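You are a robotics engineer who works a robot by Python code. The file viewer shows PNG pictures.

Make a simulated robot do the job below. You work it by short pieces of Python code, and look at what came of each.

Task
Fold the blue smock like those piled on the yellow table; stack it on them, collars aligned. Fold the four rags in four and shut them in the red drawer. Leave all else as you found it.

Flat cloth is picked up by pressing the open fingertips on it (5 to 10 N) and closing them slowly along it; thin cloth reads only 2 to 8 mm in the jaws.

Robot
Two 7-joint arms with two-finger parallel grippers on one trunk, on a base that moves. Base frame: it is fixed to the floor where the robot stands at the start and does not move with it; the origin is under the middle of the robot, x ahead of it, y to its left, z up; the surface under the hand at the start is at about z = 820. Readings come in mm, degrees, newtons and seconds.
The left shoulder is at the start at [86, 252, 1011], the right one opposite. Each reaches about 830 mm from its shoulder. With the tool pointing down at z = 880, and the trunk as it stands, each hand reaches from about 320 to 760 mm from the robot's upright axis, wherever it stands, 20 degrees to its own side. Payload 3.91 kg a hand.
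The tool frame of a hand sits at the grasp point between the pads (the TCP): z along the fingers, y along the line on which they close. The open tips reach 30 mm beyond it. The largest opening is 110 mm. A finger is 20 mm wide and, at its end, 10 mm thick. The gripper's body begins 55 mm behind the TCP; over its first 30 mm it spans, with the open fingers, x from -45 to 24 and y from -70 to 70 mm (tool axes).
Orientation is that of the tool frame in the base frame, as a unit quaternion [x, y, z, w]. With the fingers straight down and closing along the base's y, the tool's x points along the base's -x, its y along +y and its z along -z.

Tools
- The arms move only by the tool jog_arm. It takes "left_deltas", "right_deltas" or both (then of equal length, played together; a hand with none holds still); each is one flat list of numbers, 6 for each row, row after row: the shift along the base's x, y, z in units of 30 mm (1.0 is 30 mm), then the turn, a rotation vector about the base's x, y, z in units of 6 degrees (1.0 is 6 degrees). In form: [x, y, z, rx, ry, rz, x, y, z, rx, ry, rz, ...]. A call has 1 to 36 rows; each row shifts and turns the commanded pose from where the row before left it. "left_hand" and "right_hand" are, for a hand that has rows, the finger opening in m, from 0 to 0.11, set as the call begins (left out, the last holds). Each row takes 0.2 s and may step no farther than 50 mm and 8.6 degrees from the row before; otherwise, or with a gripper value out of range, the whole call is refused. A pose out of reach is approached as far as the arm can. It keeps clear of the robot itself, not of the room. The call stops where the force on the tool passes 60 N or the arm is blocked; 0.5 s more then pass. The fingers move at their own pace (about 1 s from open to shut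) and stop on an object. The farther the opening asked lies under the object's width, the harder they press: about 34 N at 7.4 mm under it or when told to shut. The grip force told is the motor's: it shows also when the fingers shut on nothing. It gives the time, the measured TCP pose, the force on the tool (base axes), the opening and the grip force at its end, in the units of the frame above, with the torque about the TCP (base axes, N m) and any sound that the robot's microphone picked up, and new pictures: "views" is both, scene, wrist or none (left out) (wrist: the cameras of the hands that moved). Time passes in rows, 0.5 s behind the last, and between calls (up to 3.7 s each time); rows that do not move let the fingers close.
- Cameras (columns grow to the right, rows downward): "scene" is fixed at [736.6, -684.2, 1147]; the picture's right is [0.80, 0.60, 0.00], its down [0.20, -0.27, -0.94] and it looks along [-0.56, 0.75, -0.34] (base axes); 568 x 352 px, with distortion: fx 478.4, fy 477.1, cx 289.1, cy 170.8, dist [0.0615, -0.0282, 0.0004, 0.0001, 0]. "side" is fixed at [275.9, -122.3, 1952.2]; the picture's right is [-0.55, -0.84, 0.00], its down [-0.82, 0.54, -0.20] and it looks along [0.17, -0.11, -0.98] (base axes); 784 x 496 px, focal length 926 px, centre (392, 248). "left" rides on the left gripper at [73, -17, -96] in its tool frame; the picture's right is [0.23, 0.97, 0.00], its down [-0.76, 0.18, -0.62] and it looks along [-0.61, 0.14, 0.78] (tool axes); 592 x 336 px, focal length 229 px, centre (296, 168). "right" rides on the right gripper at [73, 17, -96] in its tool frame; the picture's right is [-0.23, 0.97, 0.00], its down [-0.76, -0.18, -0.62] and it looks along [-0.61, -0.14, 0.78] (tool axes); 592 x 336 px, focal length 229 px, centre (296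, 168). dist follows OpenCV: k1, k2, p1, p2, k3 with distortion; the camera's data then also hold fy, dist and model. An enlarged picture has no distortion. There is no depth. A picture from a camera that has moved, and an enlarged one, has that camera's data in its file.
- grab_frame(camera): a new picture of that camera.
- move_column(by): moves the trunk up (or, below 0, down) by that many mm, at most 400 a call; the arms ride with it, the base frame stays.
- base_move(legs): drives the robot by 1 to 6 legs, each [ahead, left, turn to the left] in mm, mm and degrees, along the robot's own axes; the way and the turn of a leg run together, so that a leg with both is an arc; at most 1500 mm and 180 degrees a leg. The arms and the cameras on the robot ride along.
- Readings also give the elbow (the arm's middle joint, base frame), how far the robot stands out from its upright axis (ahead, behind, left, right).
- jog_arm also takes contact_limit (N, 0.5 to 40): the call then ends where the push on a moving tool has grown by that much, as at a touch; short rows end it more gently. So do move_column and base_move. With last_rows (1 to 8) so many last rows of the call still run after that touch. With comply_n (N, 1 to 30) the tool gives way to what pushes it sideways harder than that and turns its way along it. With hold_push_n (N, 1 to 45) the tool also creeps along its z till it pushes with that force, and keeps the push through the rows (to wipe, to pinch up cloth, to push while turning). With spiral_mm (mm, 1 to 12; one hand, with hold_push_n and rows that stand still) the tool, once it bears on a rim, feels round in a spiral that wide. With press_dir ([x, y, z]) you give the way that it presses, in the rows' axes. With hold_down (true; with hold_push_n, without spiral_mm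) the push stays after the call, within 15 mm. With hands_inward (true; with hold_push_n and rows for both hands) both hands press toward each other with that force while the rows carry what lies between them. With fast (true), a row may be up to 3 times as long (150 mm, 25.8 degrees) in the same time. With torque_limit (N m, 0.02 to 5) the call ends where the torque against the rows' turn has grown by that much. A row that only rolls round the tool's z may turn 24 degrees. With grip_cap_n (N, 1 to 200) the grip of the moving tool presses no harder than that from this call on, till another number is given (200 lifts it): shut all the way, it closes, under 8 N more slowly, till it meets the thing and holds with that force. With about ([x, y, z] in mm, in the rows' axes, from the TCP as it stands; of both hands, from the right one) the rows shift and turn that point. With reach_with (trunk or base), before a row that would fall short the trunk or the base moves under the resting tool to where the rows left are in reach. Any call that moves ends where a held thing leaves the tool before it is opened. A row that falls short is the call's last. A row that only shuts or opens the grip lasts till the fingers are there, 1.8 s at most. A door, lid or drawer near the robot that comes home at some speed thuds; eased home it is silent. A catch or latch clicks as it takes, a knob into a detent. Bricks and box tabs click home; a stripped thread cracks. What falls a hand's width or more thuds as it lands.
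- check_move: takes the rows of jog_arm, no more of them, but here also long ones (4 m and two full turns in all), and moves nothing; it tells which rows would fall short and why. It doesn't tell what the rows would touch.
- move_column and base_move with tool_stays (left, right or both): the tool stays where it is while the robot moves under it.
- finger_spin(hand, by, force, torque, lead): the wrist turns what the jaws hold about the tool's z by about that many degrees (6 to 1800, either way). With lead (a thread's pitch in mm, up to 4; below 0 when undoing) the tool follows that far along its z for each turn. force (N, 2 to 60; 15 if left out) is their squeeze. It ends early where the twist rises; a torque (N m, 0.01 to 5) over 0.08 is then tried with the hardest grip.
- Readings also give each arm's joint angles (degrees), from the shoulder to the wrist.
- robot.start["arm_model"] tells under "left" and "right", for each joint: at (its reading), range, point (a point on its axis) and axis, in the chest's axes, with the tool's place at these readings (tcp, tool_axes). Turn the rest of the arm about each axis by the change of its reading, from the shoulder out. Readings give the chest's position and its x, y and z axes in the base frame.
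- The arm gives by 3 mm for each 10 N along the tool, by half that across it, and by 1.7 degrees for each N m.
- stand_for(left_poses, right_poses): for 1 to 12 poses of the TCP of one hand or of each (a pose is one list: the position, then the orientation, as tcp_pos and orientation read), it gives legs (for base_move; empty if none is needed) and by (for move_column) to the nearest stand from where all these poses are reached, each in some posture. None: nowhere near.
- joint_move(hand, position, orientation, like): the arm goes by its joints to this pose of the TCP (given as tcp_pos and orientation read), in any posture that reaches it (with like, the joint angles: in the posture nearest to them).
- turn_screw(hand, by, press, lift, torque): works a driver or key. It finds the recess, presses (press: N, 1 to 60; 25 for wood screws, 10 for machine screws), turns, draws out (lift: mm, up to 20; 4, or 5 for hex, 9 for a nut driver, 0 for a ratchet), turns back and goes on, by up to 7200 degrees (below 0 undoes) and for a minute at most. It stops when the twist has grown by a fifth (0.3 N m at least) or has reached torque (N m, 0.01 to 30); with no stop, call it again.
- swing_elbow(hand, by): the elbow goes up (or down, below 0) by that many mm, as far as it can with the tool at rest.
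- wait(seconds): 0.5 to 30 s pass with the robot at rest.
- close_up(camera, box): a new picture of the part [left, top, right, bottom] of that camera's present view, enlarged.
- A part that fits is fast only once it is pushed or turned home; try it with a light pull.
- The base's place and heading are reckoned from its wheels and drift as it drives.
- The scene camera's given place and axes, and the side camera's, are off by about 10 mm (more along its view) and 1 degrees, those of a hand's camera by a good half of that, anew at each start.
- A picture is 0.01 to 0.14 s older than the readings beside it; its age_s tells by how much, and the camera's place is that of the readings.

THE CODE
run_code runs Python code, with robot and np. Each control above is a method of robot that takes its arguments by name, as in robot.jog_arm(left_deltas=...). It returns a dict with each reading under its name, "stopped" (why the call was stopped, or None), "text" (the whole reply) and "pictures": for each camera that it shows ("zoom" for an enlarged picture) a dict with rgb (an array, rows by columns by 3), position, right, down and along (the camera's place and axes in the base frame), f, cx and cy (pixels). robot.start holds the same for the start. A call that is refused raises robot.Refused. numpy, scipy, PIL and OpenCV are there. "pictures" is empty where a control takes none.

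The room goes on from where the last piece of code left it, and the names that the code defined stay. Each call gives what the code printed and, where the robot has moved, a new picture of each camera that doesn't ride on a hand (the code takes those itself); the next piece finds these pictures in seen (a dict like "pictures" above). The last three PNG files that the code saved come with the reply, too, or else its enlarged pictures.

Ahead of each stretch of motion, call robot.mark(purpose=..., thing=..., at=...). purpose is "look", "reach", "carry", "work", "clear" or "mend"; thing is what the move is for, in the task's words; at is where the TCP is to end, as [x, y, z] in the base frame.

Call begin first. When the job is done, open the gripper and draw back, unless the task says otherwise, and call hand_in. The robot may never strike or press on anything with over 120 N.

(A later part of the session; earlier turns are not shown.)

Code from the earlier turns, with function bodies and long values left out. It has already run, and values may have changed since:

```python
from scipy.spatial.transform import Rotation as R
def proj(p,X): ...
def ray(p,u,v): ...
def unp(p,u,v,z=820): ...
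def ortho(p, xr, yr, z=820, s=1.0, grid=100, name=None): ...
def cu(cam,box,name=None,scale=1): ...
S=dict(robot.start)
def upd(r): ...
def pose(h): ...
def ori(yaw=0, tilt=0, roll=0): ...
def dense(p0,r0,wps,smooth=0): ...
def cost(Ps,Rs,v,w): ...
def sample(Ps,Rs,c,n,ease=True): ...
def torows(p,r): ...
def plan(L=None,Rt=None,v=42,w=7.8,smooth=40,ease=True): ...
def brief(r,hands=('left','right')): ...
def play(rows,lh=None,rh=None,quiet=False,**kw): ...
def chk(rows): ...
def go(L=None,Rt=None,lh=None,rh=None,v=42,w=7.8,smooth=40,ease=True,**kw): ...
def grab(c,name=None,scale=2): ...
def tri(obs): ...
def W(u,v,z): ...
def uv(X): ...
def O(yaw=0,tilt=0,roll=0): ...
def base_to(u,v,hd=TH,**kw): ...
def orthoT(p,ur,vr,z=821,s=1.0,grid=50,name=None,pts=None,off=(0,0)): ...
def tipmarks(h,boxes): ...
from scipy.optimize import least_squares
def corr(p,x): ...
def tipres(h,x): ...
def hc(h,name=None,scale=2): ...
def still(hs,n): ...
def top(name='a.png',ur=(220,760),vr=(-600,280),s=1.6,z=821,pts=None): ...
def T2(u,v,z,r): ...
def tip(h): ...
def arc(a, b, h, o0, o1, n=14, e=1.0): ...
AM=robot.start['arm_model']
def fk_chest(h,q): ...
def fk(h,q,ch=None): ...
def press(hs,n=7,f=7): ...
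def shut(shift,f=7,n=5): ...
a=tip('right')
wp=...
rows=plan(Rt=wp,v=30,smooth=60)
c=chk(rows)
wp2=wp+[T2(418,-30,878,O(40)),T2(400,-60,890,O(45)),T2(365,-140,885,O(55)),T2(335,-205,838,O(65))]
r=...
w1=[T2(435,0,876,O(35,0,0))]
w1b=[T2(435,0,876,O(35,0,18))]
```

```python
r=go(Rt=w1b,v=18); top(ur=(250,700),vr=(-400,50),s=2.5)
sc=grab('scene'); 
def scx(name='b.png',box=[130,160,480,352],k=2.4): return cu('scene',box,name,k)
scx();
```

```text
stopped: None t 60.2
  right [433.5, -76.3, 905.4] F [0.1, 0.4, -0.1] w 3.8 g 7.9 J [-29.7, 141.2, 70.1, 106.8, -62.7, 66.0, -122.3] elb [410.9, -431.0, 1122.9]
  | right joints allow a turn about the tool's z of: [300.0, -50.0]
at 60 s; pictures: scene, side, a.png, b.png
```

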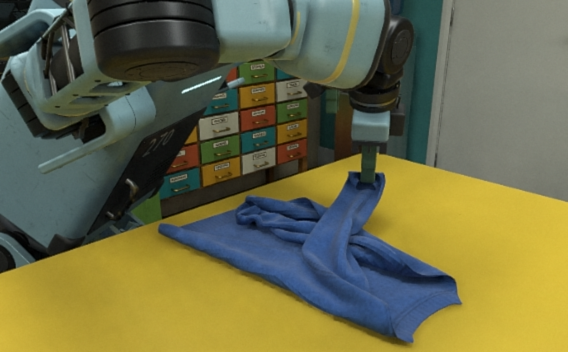

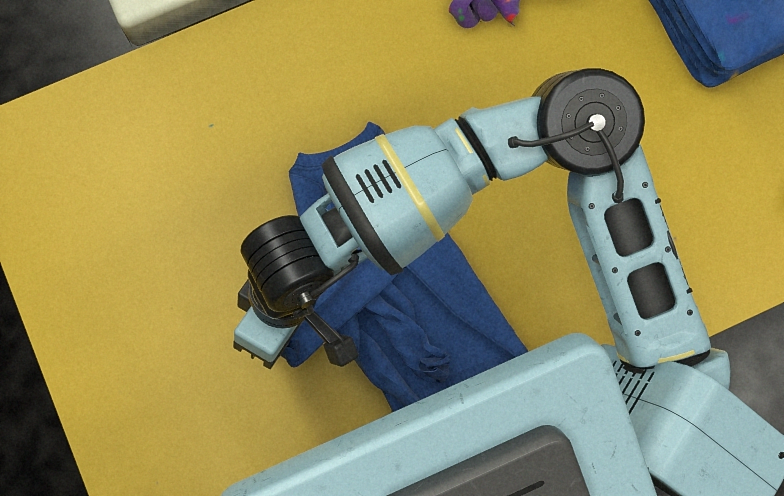

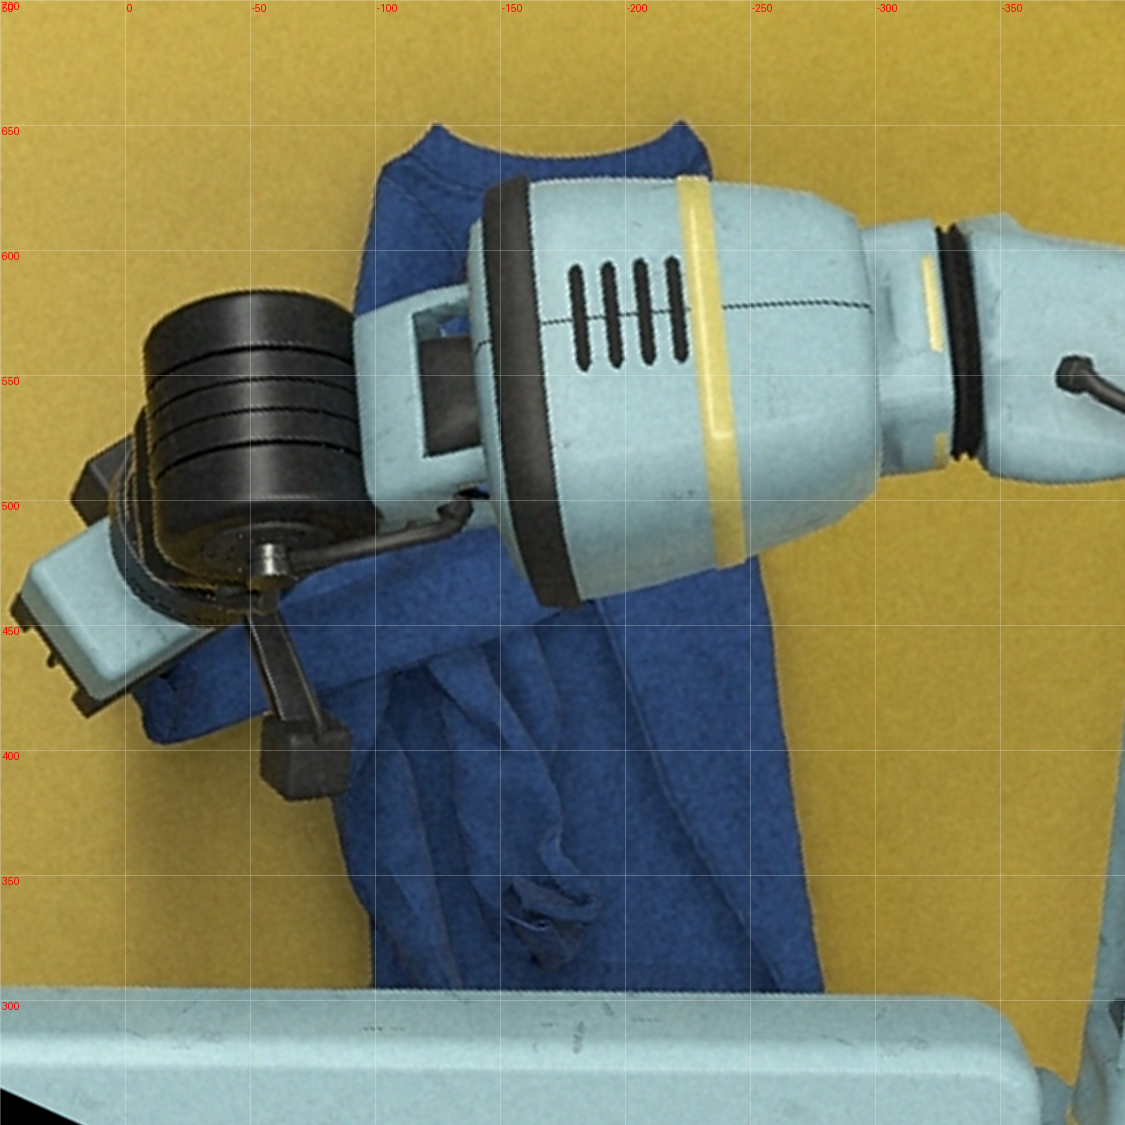

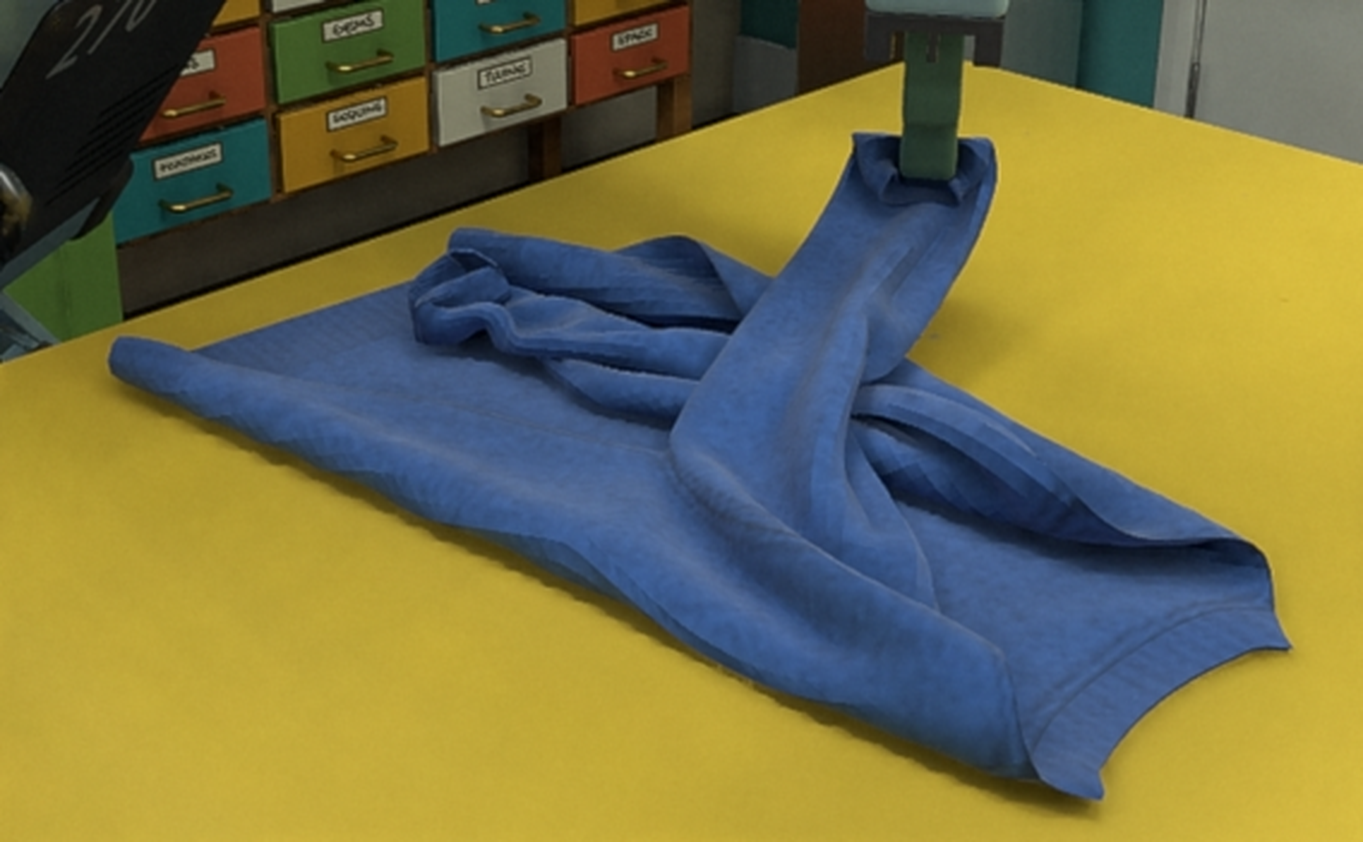

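```python
r=go(Rt=[T2(410,-50,895,O(40,0,10)),T2(368,-140,888,O(48,-5,0)),T2(338,-195,860,O(58,-11,-5)),T2(334,-208,840,O(60,-12,-5))],v=22,smooth=30)
top(ur=(250,700),vr=(-400,50),s=2.5); scx(); hc('right','c.png');
```

```text
stopped: None t 62.8
  right [299.3, -251.5, 868.8] F [0.7, 0.0, 0.2] w 3.8 g 8.2 J [-20.7, 129.8, 63.1, 143.2, -68.6, 84.2, -124.1] elb [381.0, -499.9, 1134.1]
  | right joints allow a turn about the tool's z of: [300.0, -50.0]
at 63 s; pictures: scene, side, a.png, b.png, c.png
```

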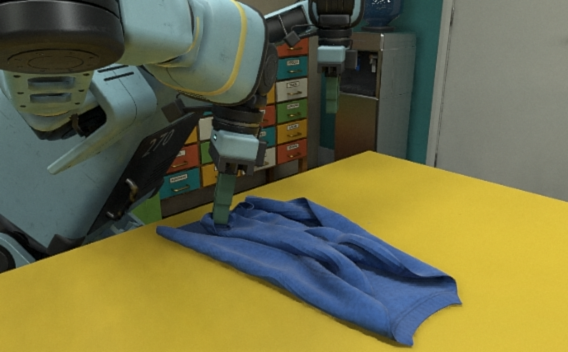

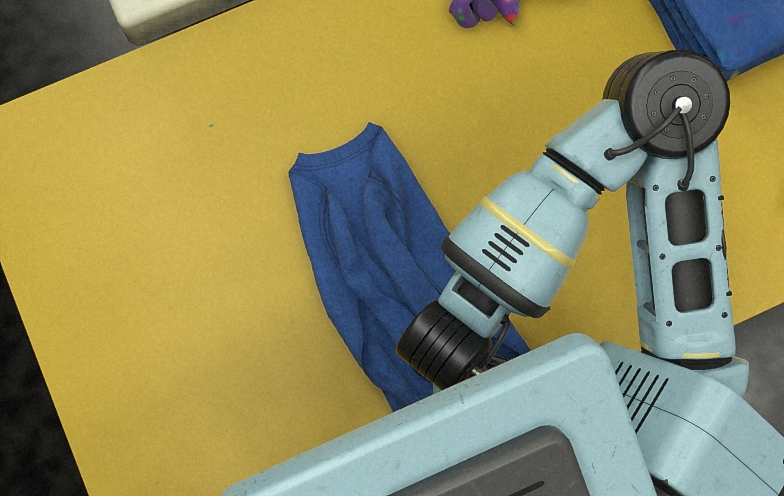

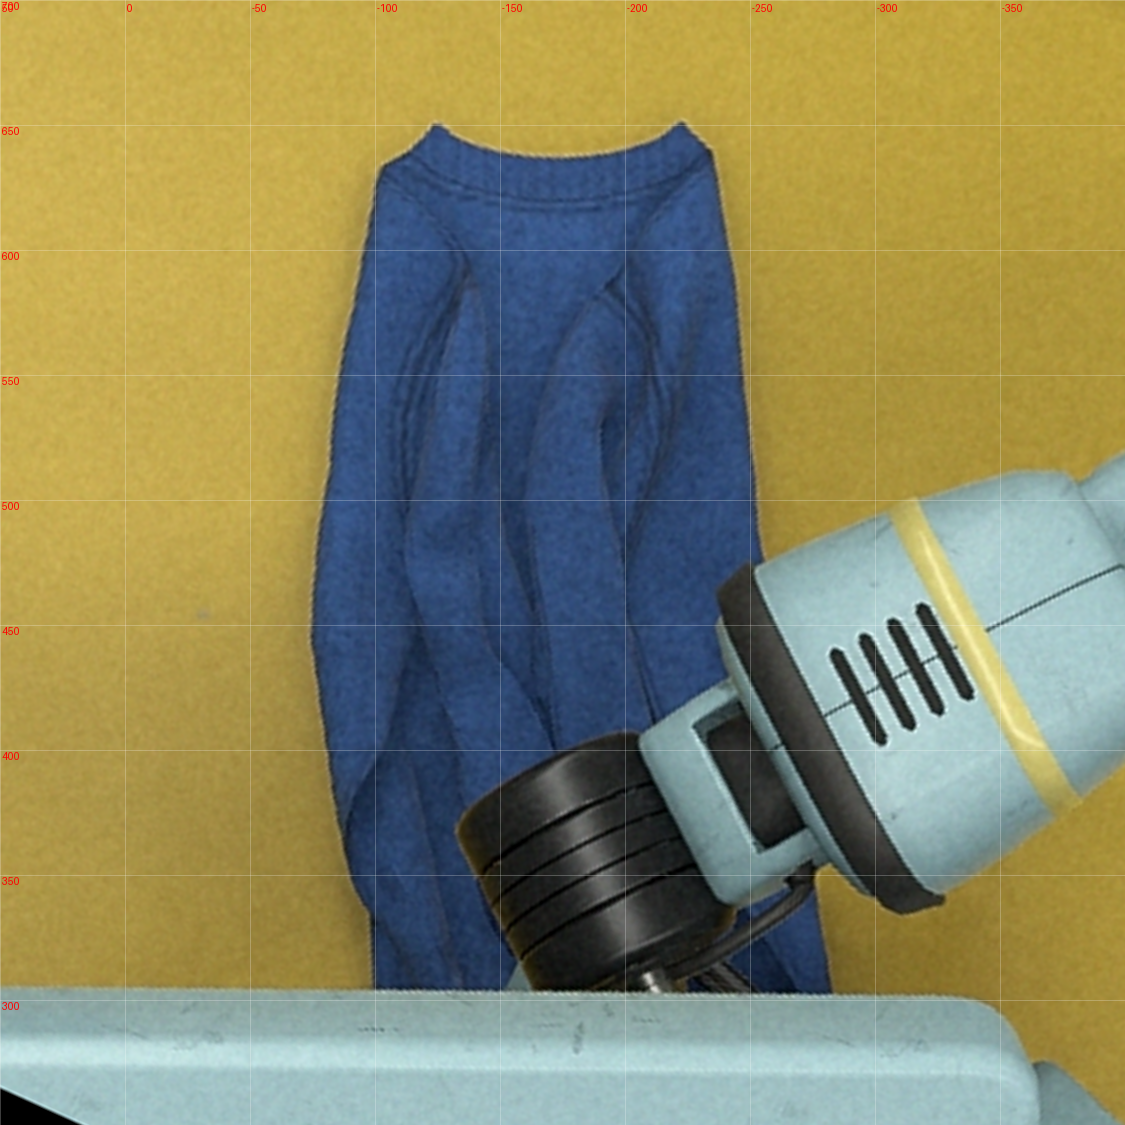

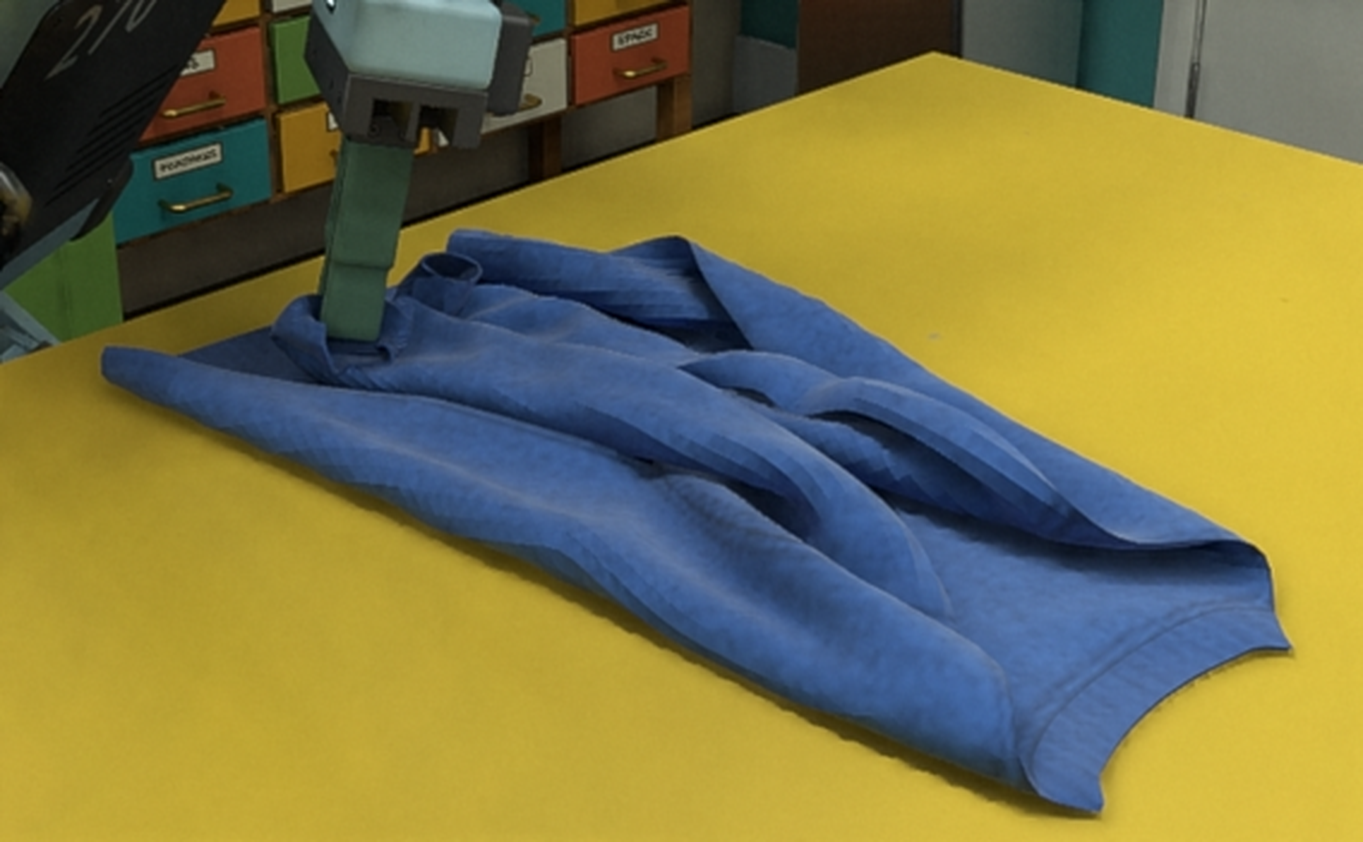

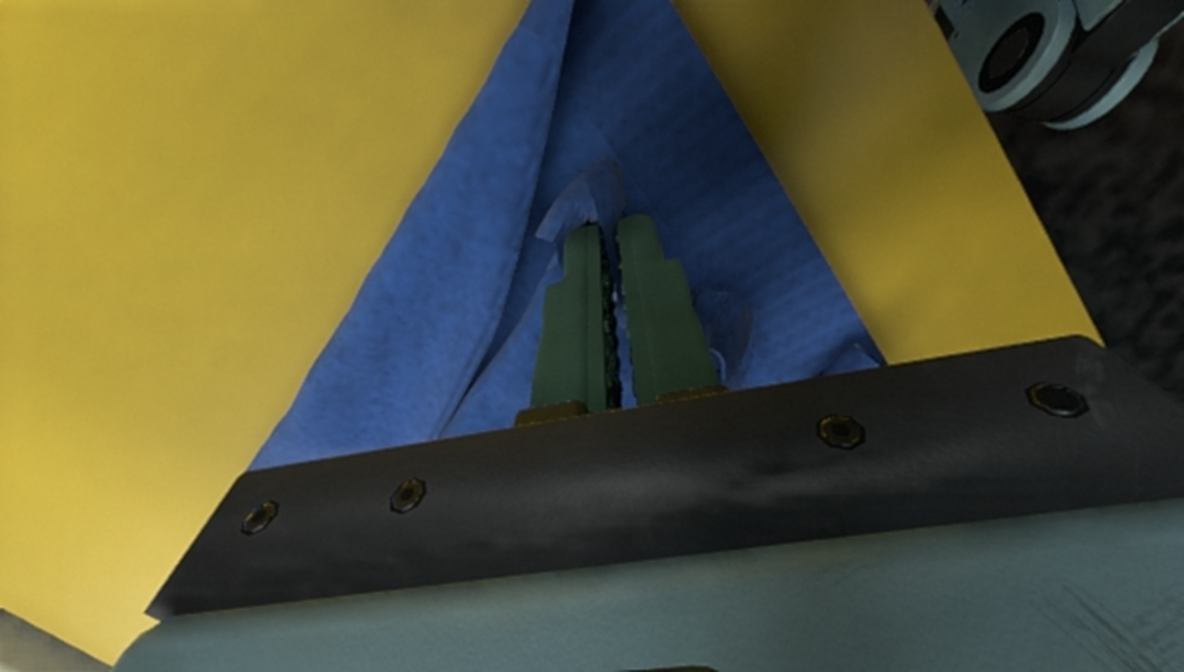

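```python
robot.mark(purpose='clear',thing='right cuff of the blue smock',at=list(W(440,-330,990)))
r=go(Rt=[T2(332,-208,846,O(60,-12,-5))],rh=22,v=3,smooth=0,ease=False)
r=go(Rt=[T2(338,-204,890,O(52,-10,-3)),T2(440,-310,960,O(20))],smooth=40)
def ik(h,p,r,q0,ch=None,wq=0.02):
    lo,hi=np.array(AM[h]['range']).T; Rm=r.as_matrix(); q0=np.clip(np.array(q0,float),lo+.5,hi-.5)
    def f(q):
        a,b,_=fk(h,q,ch); return np.r_[a-p,200*R.from_matrix(b@Rm.T).as_rotvec(),wq*(q-q0)]
    s=least_squares(f,q0,bounds=(lo,hi)); return s.x,np.linalg.norm(s.fun[:6])
q0=np.array(S['right_joint angles'])
for tgt in[T2(470,-330,960,O(20)),T2(440,-380,960,O(0)),T2(480,-420,960,O(0))]:
    q1,e=ik('right',*tgt,[130,65,-87,115,-80,95,-96]); print(q1,e)
    print(np.array([np.r_[uv(fk('right',q0+(q1-q0)*t)[0]),uv(fk('right',q0+(q1-q0)*t)[2][3])] for t in np.linspace(0,1,6)]).round())
top(ur=(250,700),vr=(-400,50),s=2.5); scx();
```

```text
stopped: None t 64.3
  right [297.1, -249.8, 875.3] F [0.4, 0.1, 0.2] w 21.8 g 0.1 J [-19.8, 130.5, 63.8, 143.2, -67.2, 84.7, -123.6] elb [380.0, -498.2, 1138.9]
  | right joints allow a turn about the tool's z of: [300.0, -50.0]
stopped: None t 66.4
  right [386.0, -375.8, 989.7] F [0.1, 0.1, -0.4] w 21.8 g 0.1 J [2.7, 97.6, 64.1, 129.5, -64.0, 109.3, -118.0] elb [276.1, -640.9, 1066.0]
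  | right joints allow a turn about the tool's z of: [290.0, -50.0]
[ 146.63   84.83  -79.29  124.11  -68.89  115.   -123.68] 0.011597130823063583
[[ 440. -311.  990.  373. -589. 1066.]
 [ 447. -334.  990.  357. -604. 1058.]
 [ 453. -345.  985.  351. -610. 1042.]
 [ 458. -344.  981.  357. -607. 1029.]
 [ 464. -336.  982.  369. -598. 1027.]
 [ 470. -330.  990.  378. -589. 1040.]]
[ 112.67   96.82  -43.25  129.13  -65.42  115.   -109.42] 0.05857660037862223
[[ 440. -311.  990.  373. -589. 1066.]
 [ 442. -328.  995.  360. -599. 1072.]
 [ 443. -345.  998.  347. -609. 1071.]
 [ 442. -361.  998.  336. -618. 1064.]
 [ 441. -373.  995.  327. -625. 1053.]
 [ 440. -380.  990.  323. -628. 1039.]]
[ 112.27   99.93  -46.6   120.31  -71.25  115.   -122.47] 0.03795537274009163
[[ 440. -311.  990.  373. -589. 1066.]
 [ 452. -330.  997.  361. -598. 1075.]
 [ 462. -353. 1003.  346. -608. 1077.]
 [ 470. -378. 1004.  331. -619. 1072.]
 [ 475. -401. 1000.  317. -629. 1060.]
 [ 480. -420.  990.  309. -636. 1041.]]
at 66 s; pictures: scene, side, a.png, b.png
```

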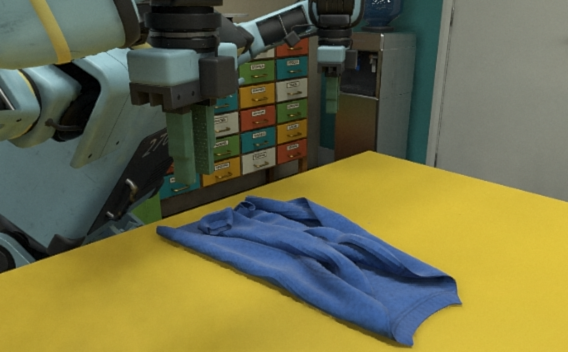

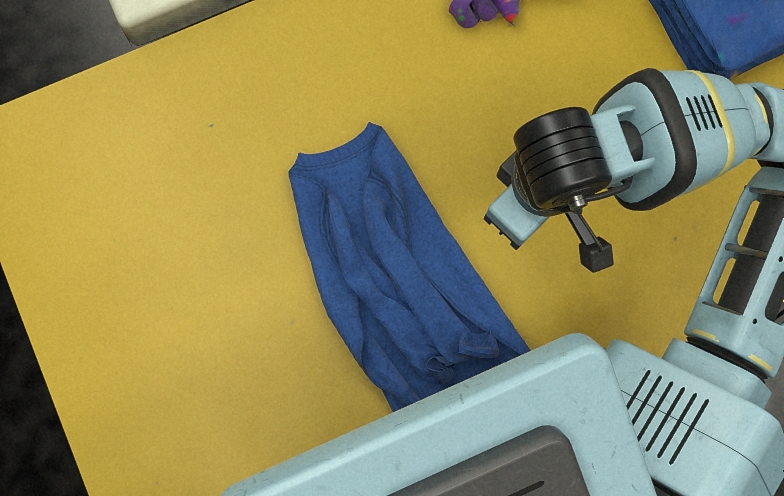

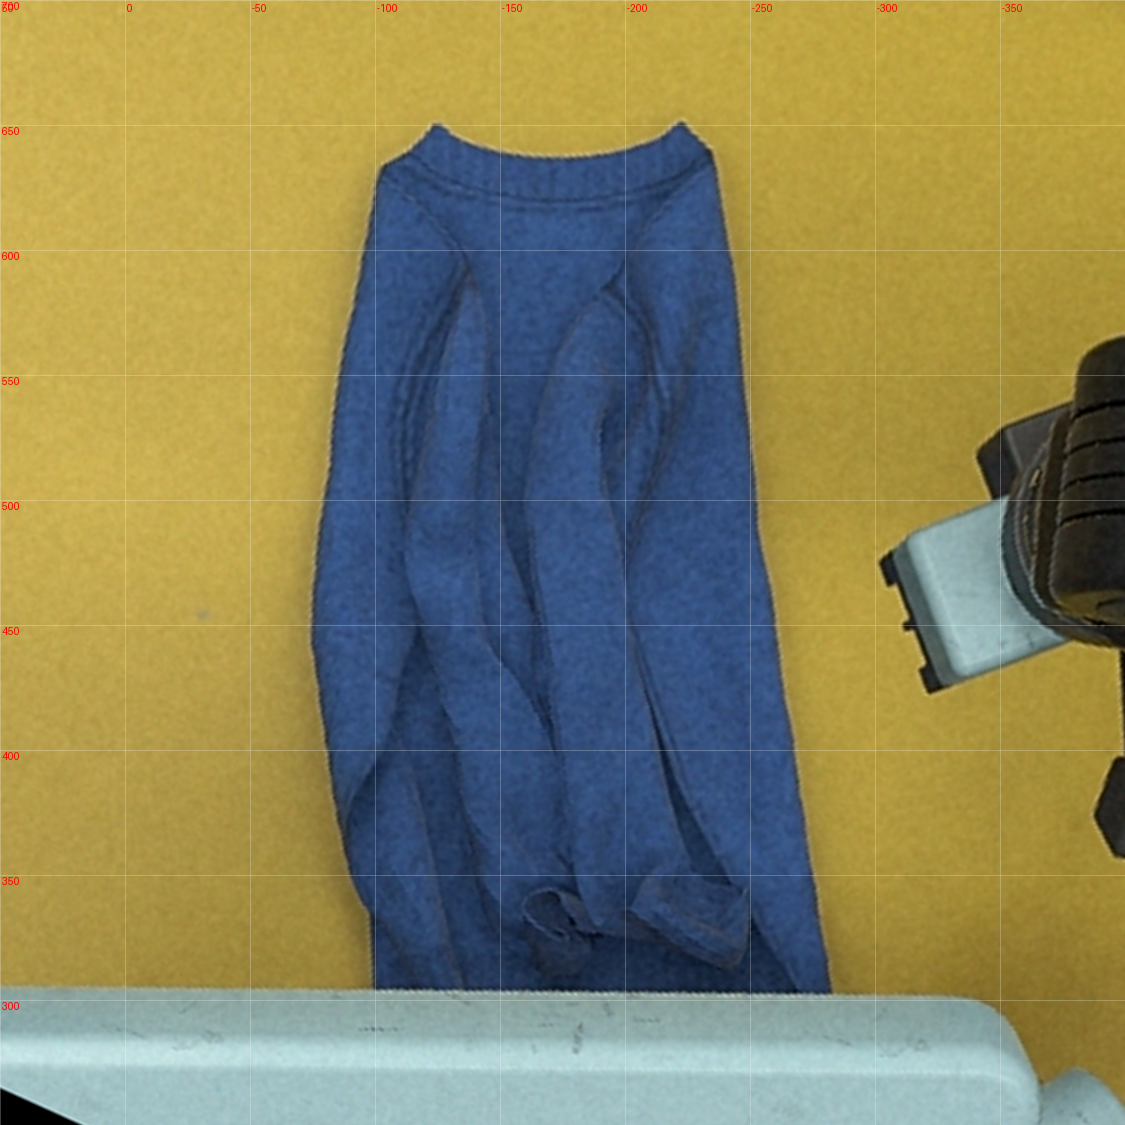

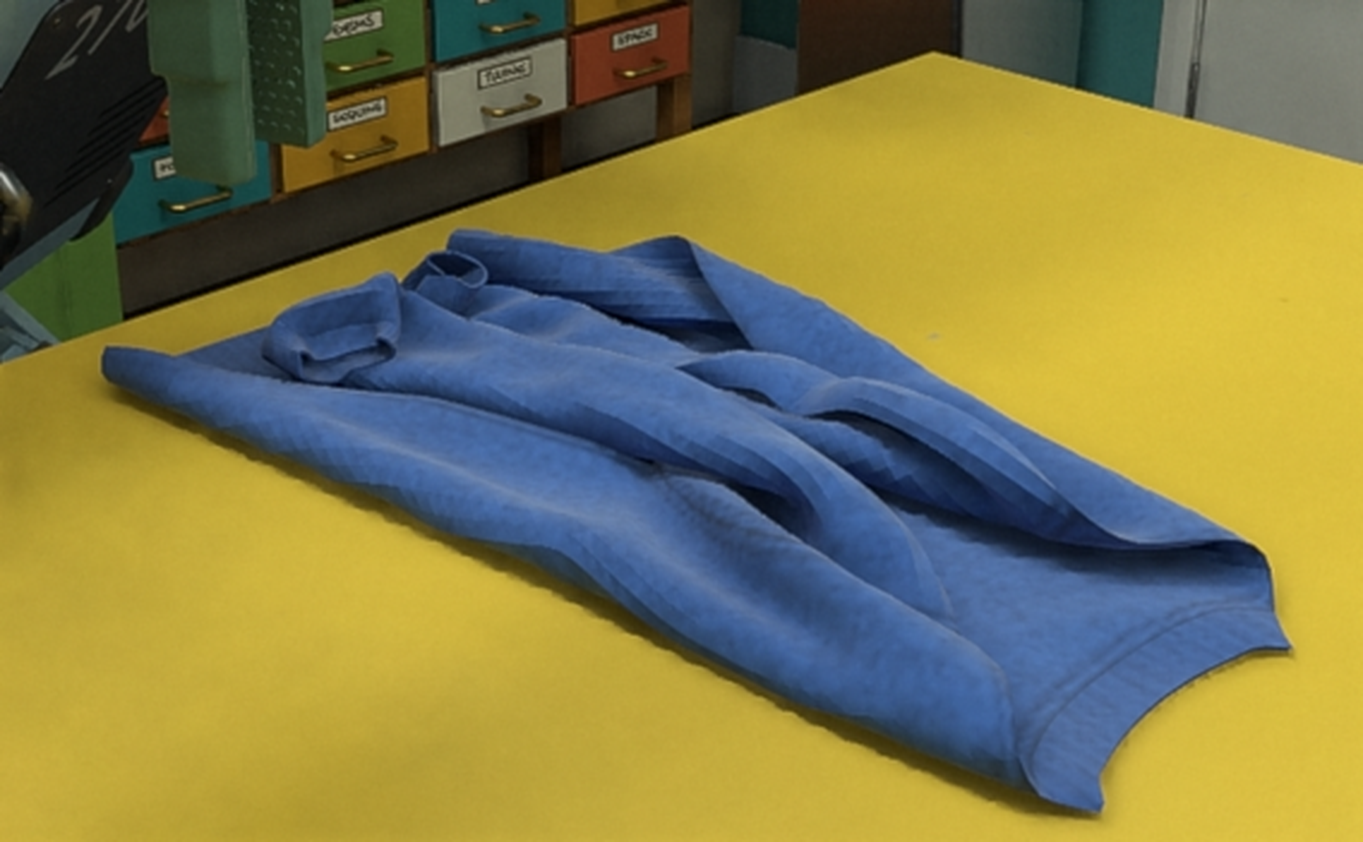

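```python
tgt=T2(450,-270,930,O(28))
q1,e=ik('right',*tgt,[140,65,-87,120,-75,100,-100]); print(q1,e)
print(np.array([uv(fk('right',q0+(q1-q0)*t)[0]) for t in np.linspace(0,1,6)]).round())
robot.mark(purpose='reach',thing='right hem corner of the blue smock',at=list(W(305,-272,900)))
r=upd(robot.joint_move(hand='right',position=list(tgt[0]),orientation=list(tgt[1].as_quat()),like=list(q1))); brief(r)
r=base_to(-48,-172)
```

```text
[ 143.97   77.51  -82.57  129.2   -69.78  107.09 -120.85] 0.0037373128956765104
[[ 440. -311.  990.]
 [ 444. -328.  979.]
 [ 446. -326.  965.]
 [ 447. -307.  955.]
 [ 447. -284.  953.]
 [ 450. -270.  960.]]
stopped: None t 72.1
  left [230.9, 135.5, 949.1] F [-0.2, -0.2, 0.2] w 14.3 g 0.1 J [147.7, 42.6, -90.9, 124.9, -68.0, 91.9, -97.1] elb [51.1, 386.9, 1116.1]
  right [401.6, -337.2, 959.8] F [0.3, 0.1, -0.2] w 21.8 g 0.0 J [138.4, 77.6, -76.6, 129.4, -70.1, 107.9, -120.3] elb [316.1, -615.0, 1044.1]
stopped: None t 74.2
  left [340.0, -79.8, 949.0] F [-0.2, -0.2, 0.2] w 14.3 g 0.0 J [147.7, 42.6, -90.9, 124.9, -68.0, 91.9, -97.1] elb [324.9, 229.1, 1116.1]
  right [227.5, -569.7, 959.9] F [0.3, -0.2, -0.3] w 21.8 g 0.1 J [138.3, 77.3, -76.6, 129.1, -70.1, 108.2, -120.3] elb [5.9, -757.1, 1044.1]
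[-78.7, -163.1, -10.0] [ -52.22 -173.4     0.  ] [440.0, 320.0, 520.0, 640.0]
at 74 s; pictures: scene, side
```

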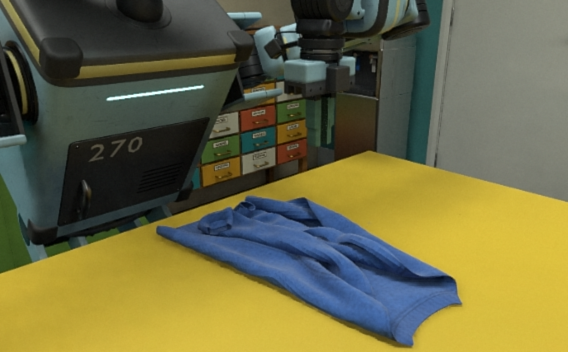

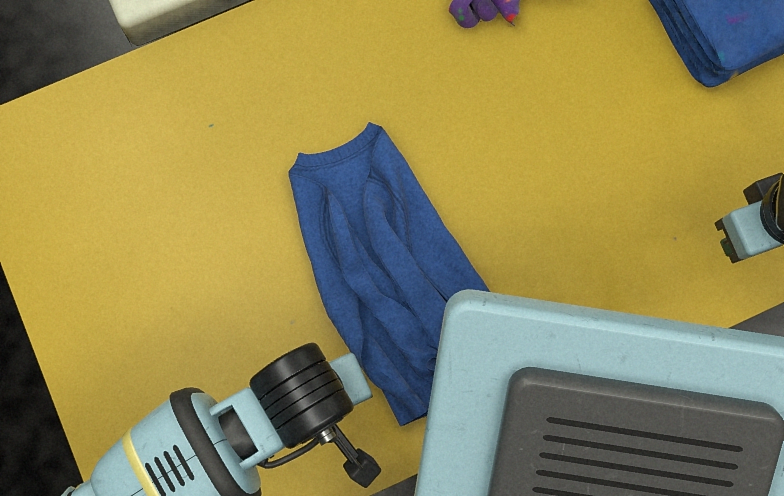

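```python
r=go(Rt=[T2(305,-300,900,O(0)),T2(303,-280,880,O(0))],rh=30)
p=hc('right','b.png'); orthoT(p,(260,480),(-340,-60),z=828,s=4,grid=25,name='c.png')
p=hc('left'); orthoT(p,(300,560),(-300,-20),z=828,s=4,grid=25,name='a.png')
```

```text
stopped: None t 76.3
  right [254.9, -324.0, 910.0] F [0.3, 0.0, -0.2] w 29.8 g 0.0 J [136.4, 32.9, -83.2, 131.1, -74.5, 93.4, -81.6] elb [221.9, -630.0, 1074.0]
  | right joints allow a turn about the tool's z of: [260.0, -90.0]
at 76 s; pictures: scene, side, b.png, c.png, a.png
```

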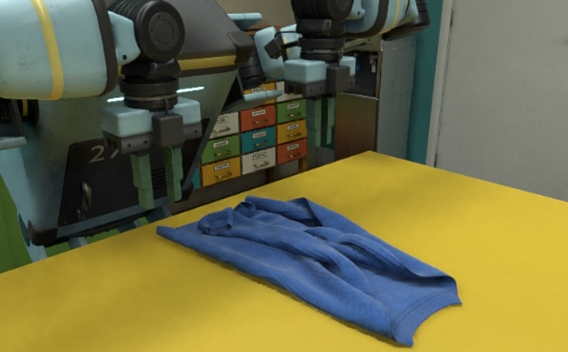

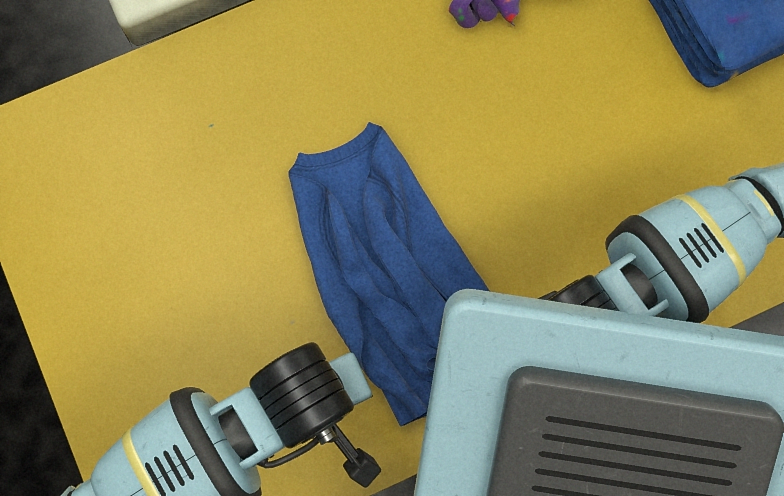

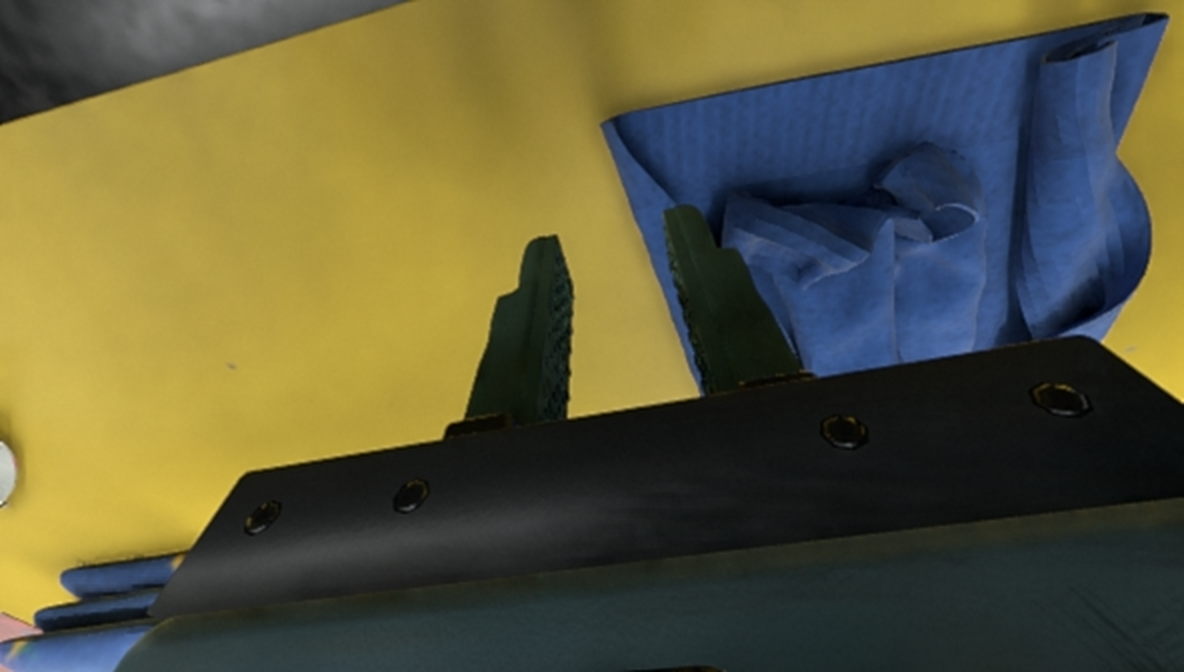

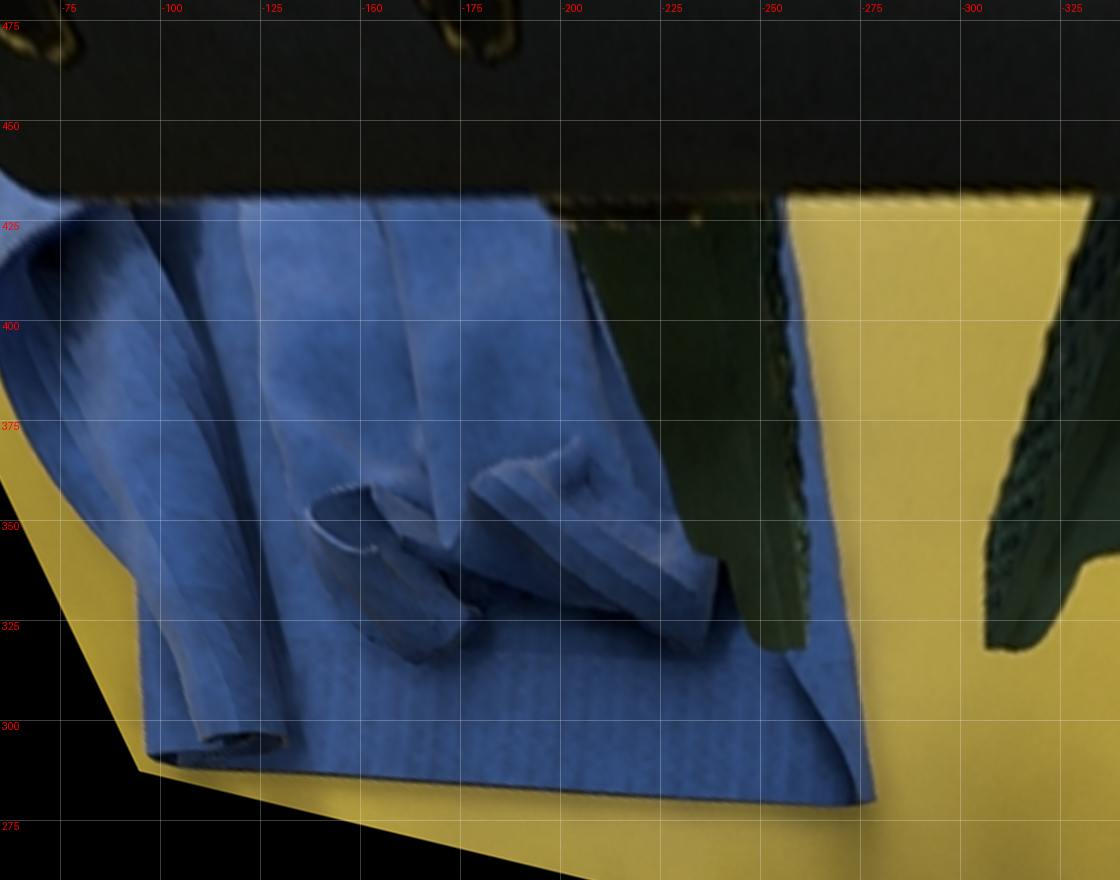

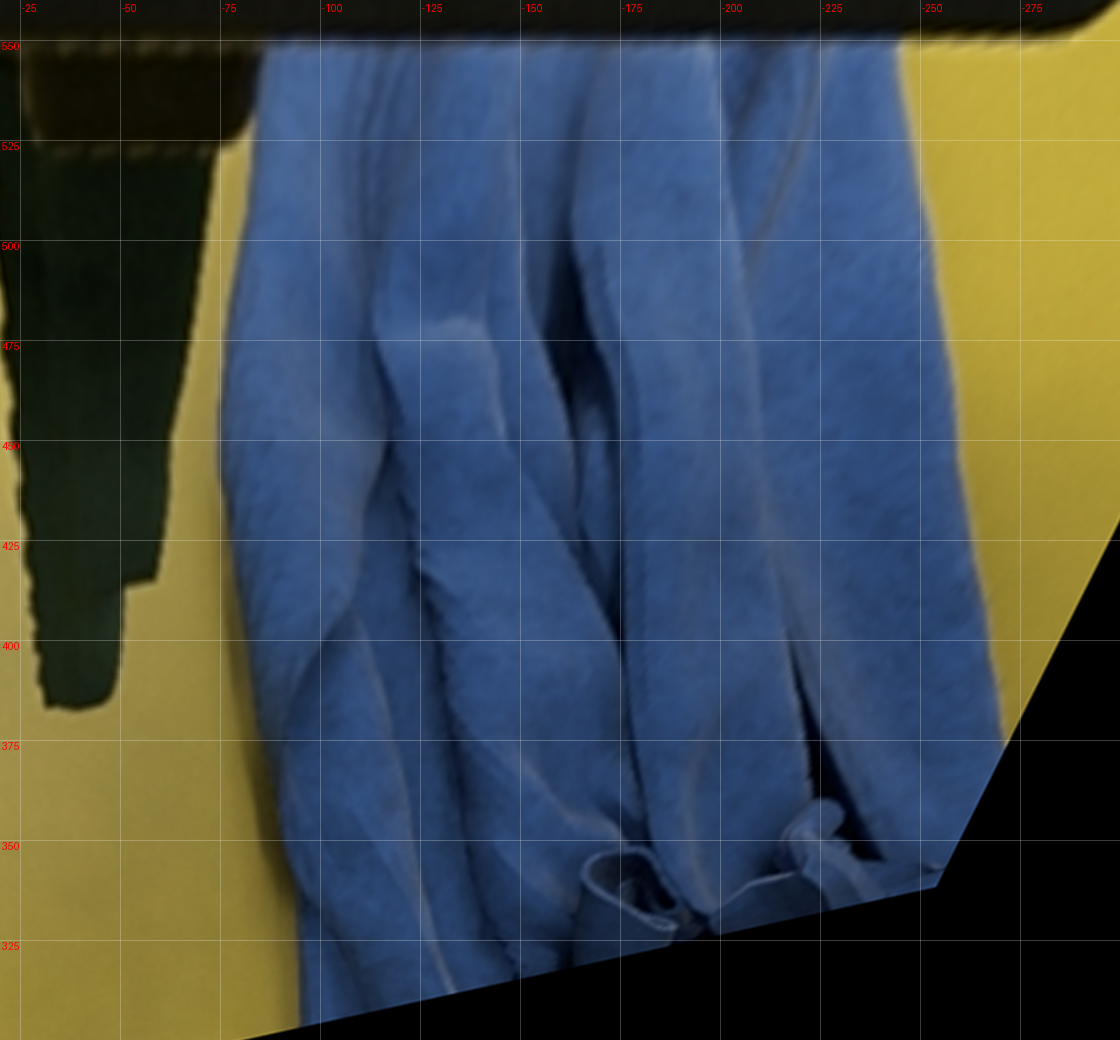

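```python
r=go(Rt=[T2(293,-275,850,O(0)),T2(293,-275,828,O(0))],v=20)
r=play(still(['right'],1),rh=0)
hc('right','b.png')
if S['right_gripper_width']>1.2:
    robot.mark(purpose='work',thing='fold the lower right side of the blue smock',at=list(W(293,-215,860)))
    wp=arc(tip('right'),(293,-224,836),16,(0,0,0),(0,0,-35),n=8)
    rows=plan(Rt=wp,v=12,w=6,smooth=0); c=chk(rows)
    if 'every row' in c['text']:
        r=play(rows); hc('right','c.png'); scx('a.png')
```

```text
stopped: None t 77.6
  right [246.7, -317.4, 857.9] F [0.4, -0.2, 0.0] w 29.8 g 0.1 J [130.6, 32.1, -88.9, 134.3, -83.8, 89.5, -78.6] elb [229.1, -626.1, 1047.0]
  | right joints allow a turn about the tool's z of: [250.0, -90.0]
stopped: None t 78.4
  right [247.2, -317.3, 857.9] F [0.3, 0.1, 0.3] w 2.0 g 34.2 J [130.5, 32.1, -88.8, 134.0, -83.5, 89.6, -78.9] elb [229.2, -626.0, 1045.9]
  | right joints allow a turn about the tool's z of: [250.0, -90.0]
right hand would fall short: row 8 (row 8: the arm would meet the other arm; short by 3.0 mm and 2.0 degrees; the last pose is in reach with the trunk moved by -50.0 mm; with reach_with the robot looks for a place from which the rows are in reach)
at 79 s; pictures: scene, side, b.png
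```

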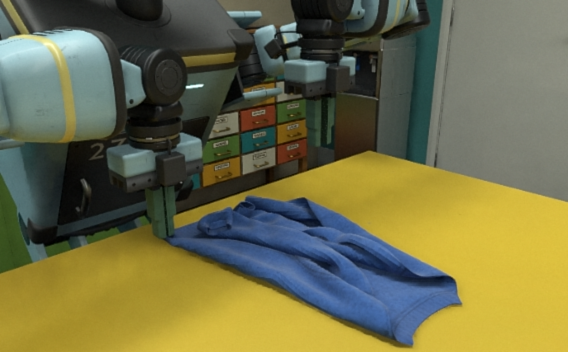

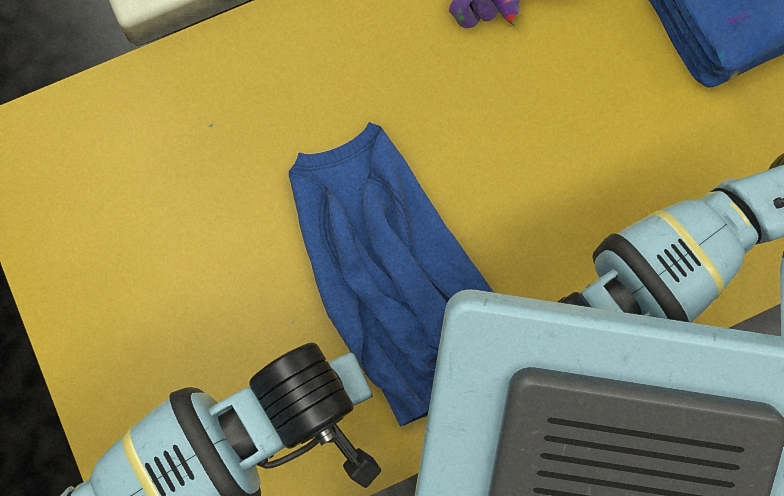

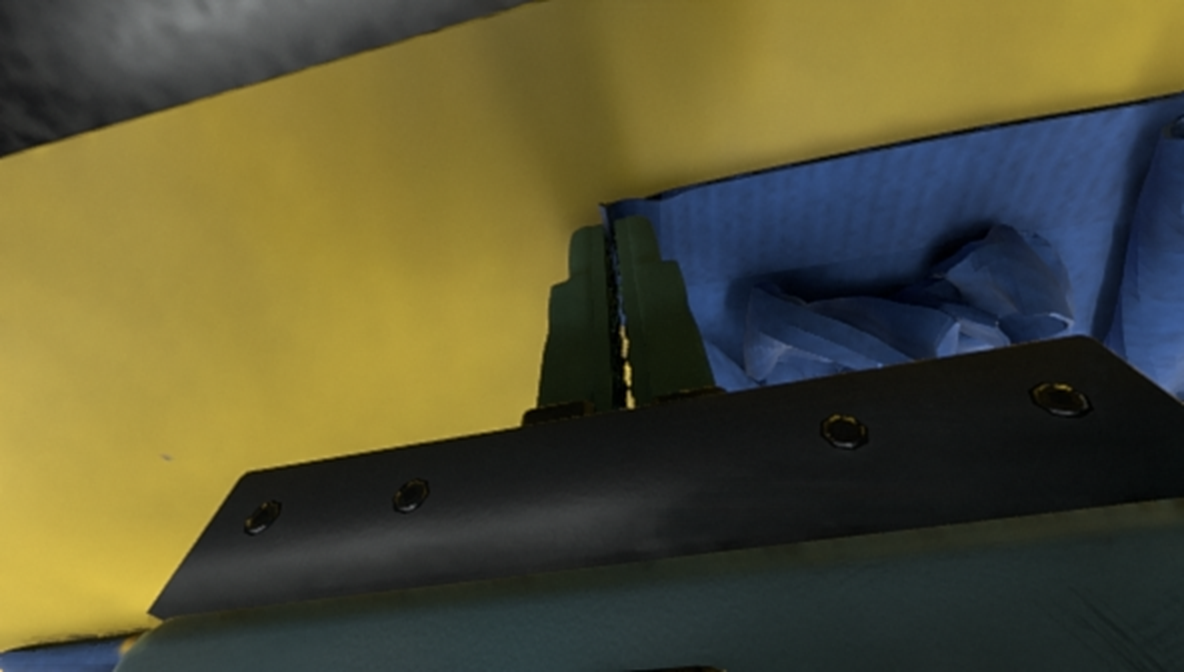

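```python
wp=arc(tip('right'),(293,-222,835),16,(0,0,0),(0,0,-27),n=8)
rows=plan(Rt=wp,L=[T2(370,-10,890,O(85,-15))],v=14,w=7.8,smooth=0); c=chk(rows)
if 'every row' in c['text']:
    r=play(rows,lh=60); p=hc('right','c.png'); scx('a.png'); top('b.png',ur=(250,700),vr=(-400,50),s=2.5)
```

```text
every row is in reach
stopped: None t 82.1
  left [364.8, -59.3, 919.6] F [-0.3, 0.0, 0.3] w 60.2 g 0.0 J [147.8, 54.4, -99.1, 125.1, -67.5, 76.7, -25.3] elb [292.0, 284.9, 1093.0]
  right [256.4, -251.7, 861.9] F [-0.4, -0.7, -0.2] w 2.0 g 33.9 J [143.3, 2.2, -101.2, 113.5, -69.3, 99.3, -73.4] elb [281.1, -465.0, 1112.1]
  | left joints allow a turn about the tool's z of: [150.0, -200.0] | right joints allow a turn about the tool's z of: [150.0, -100.0]
at 82 s; pictures: scene, side, c.png, a.png, b.png
```

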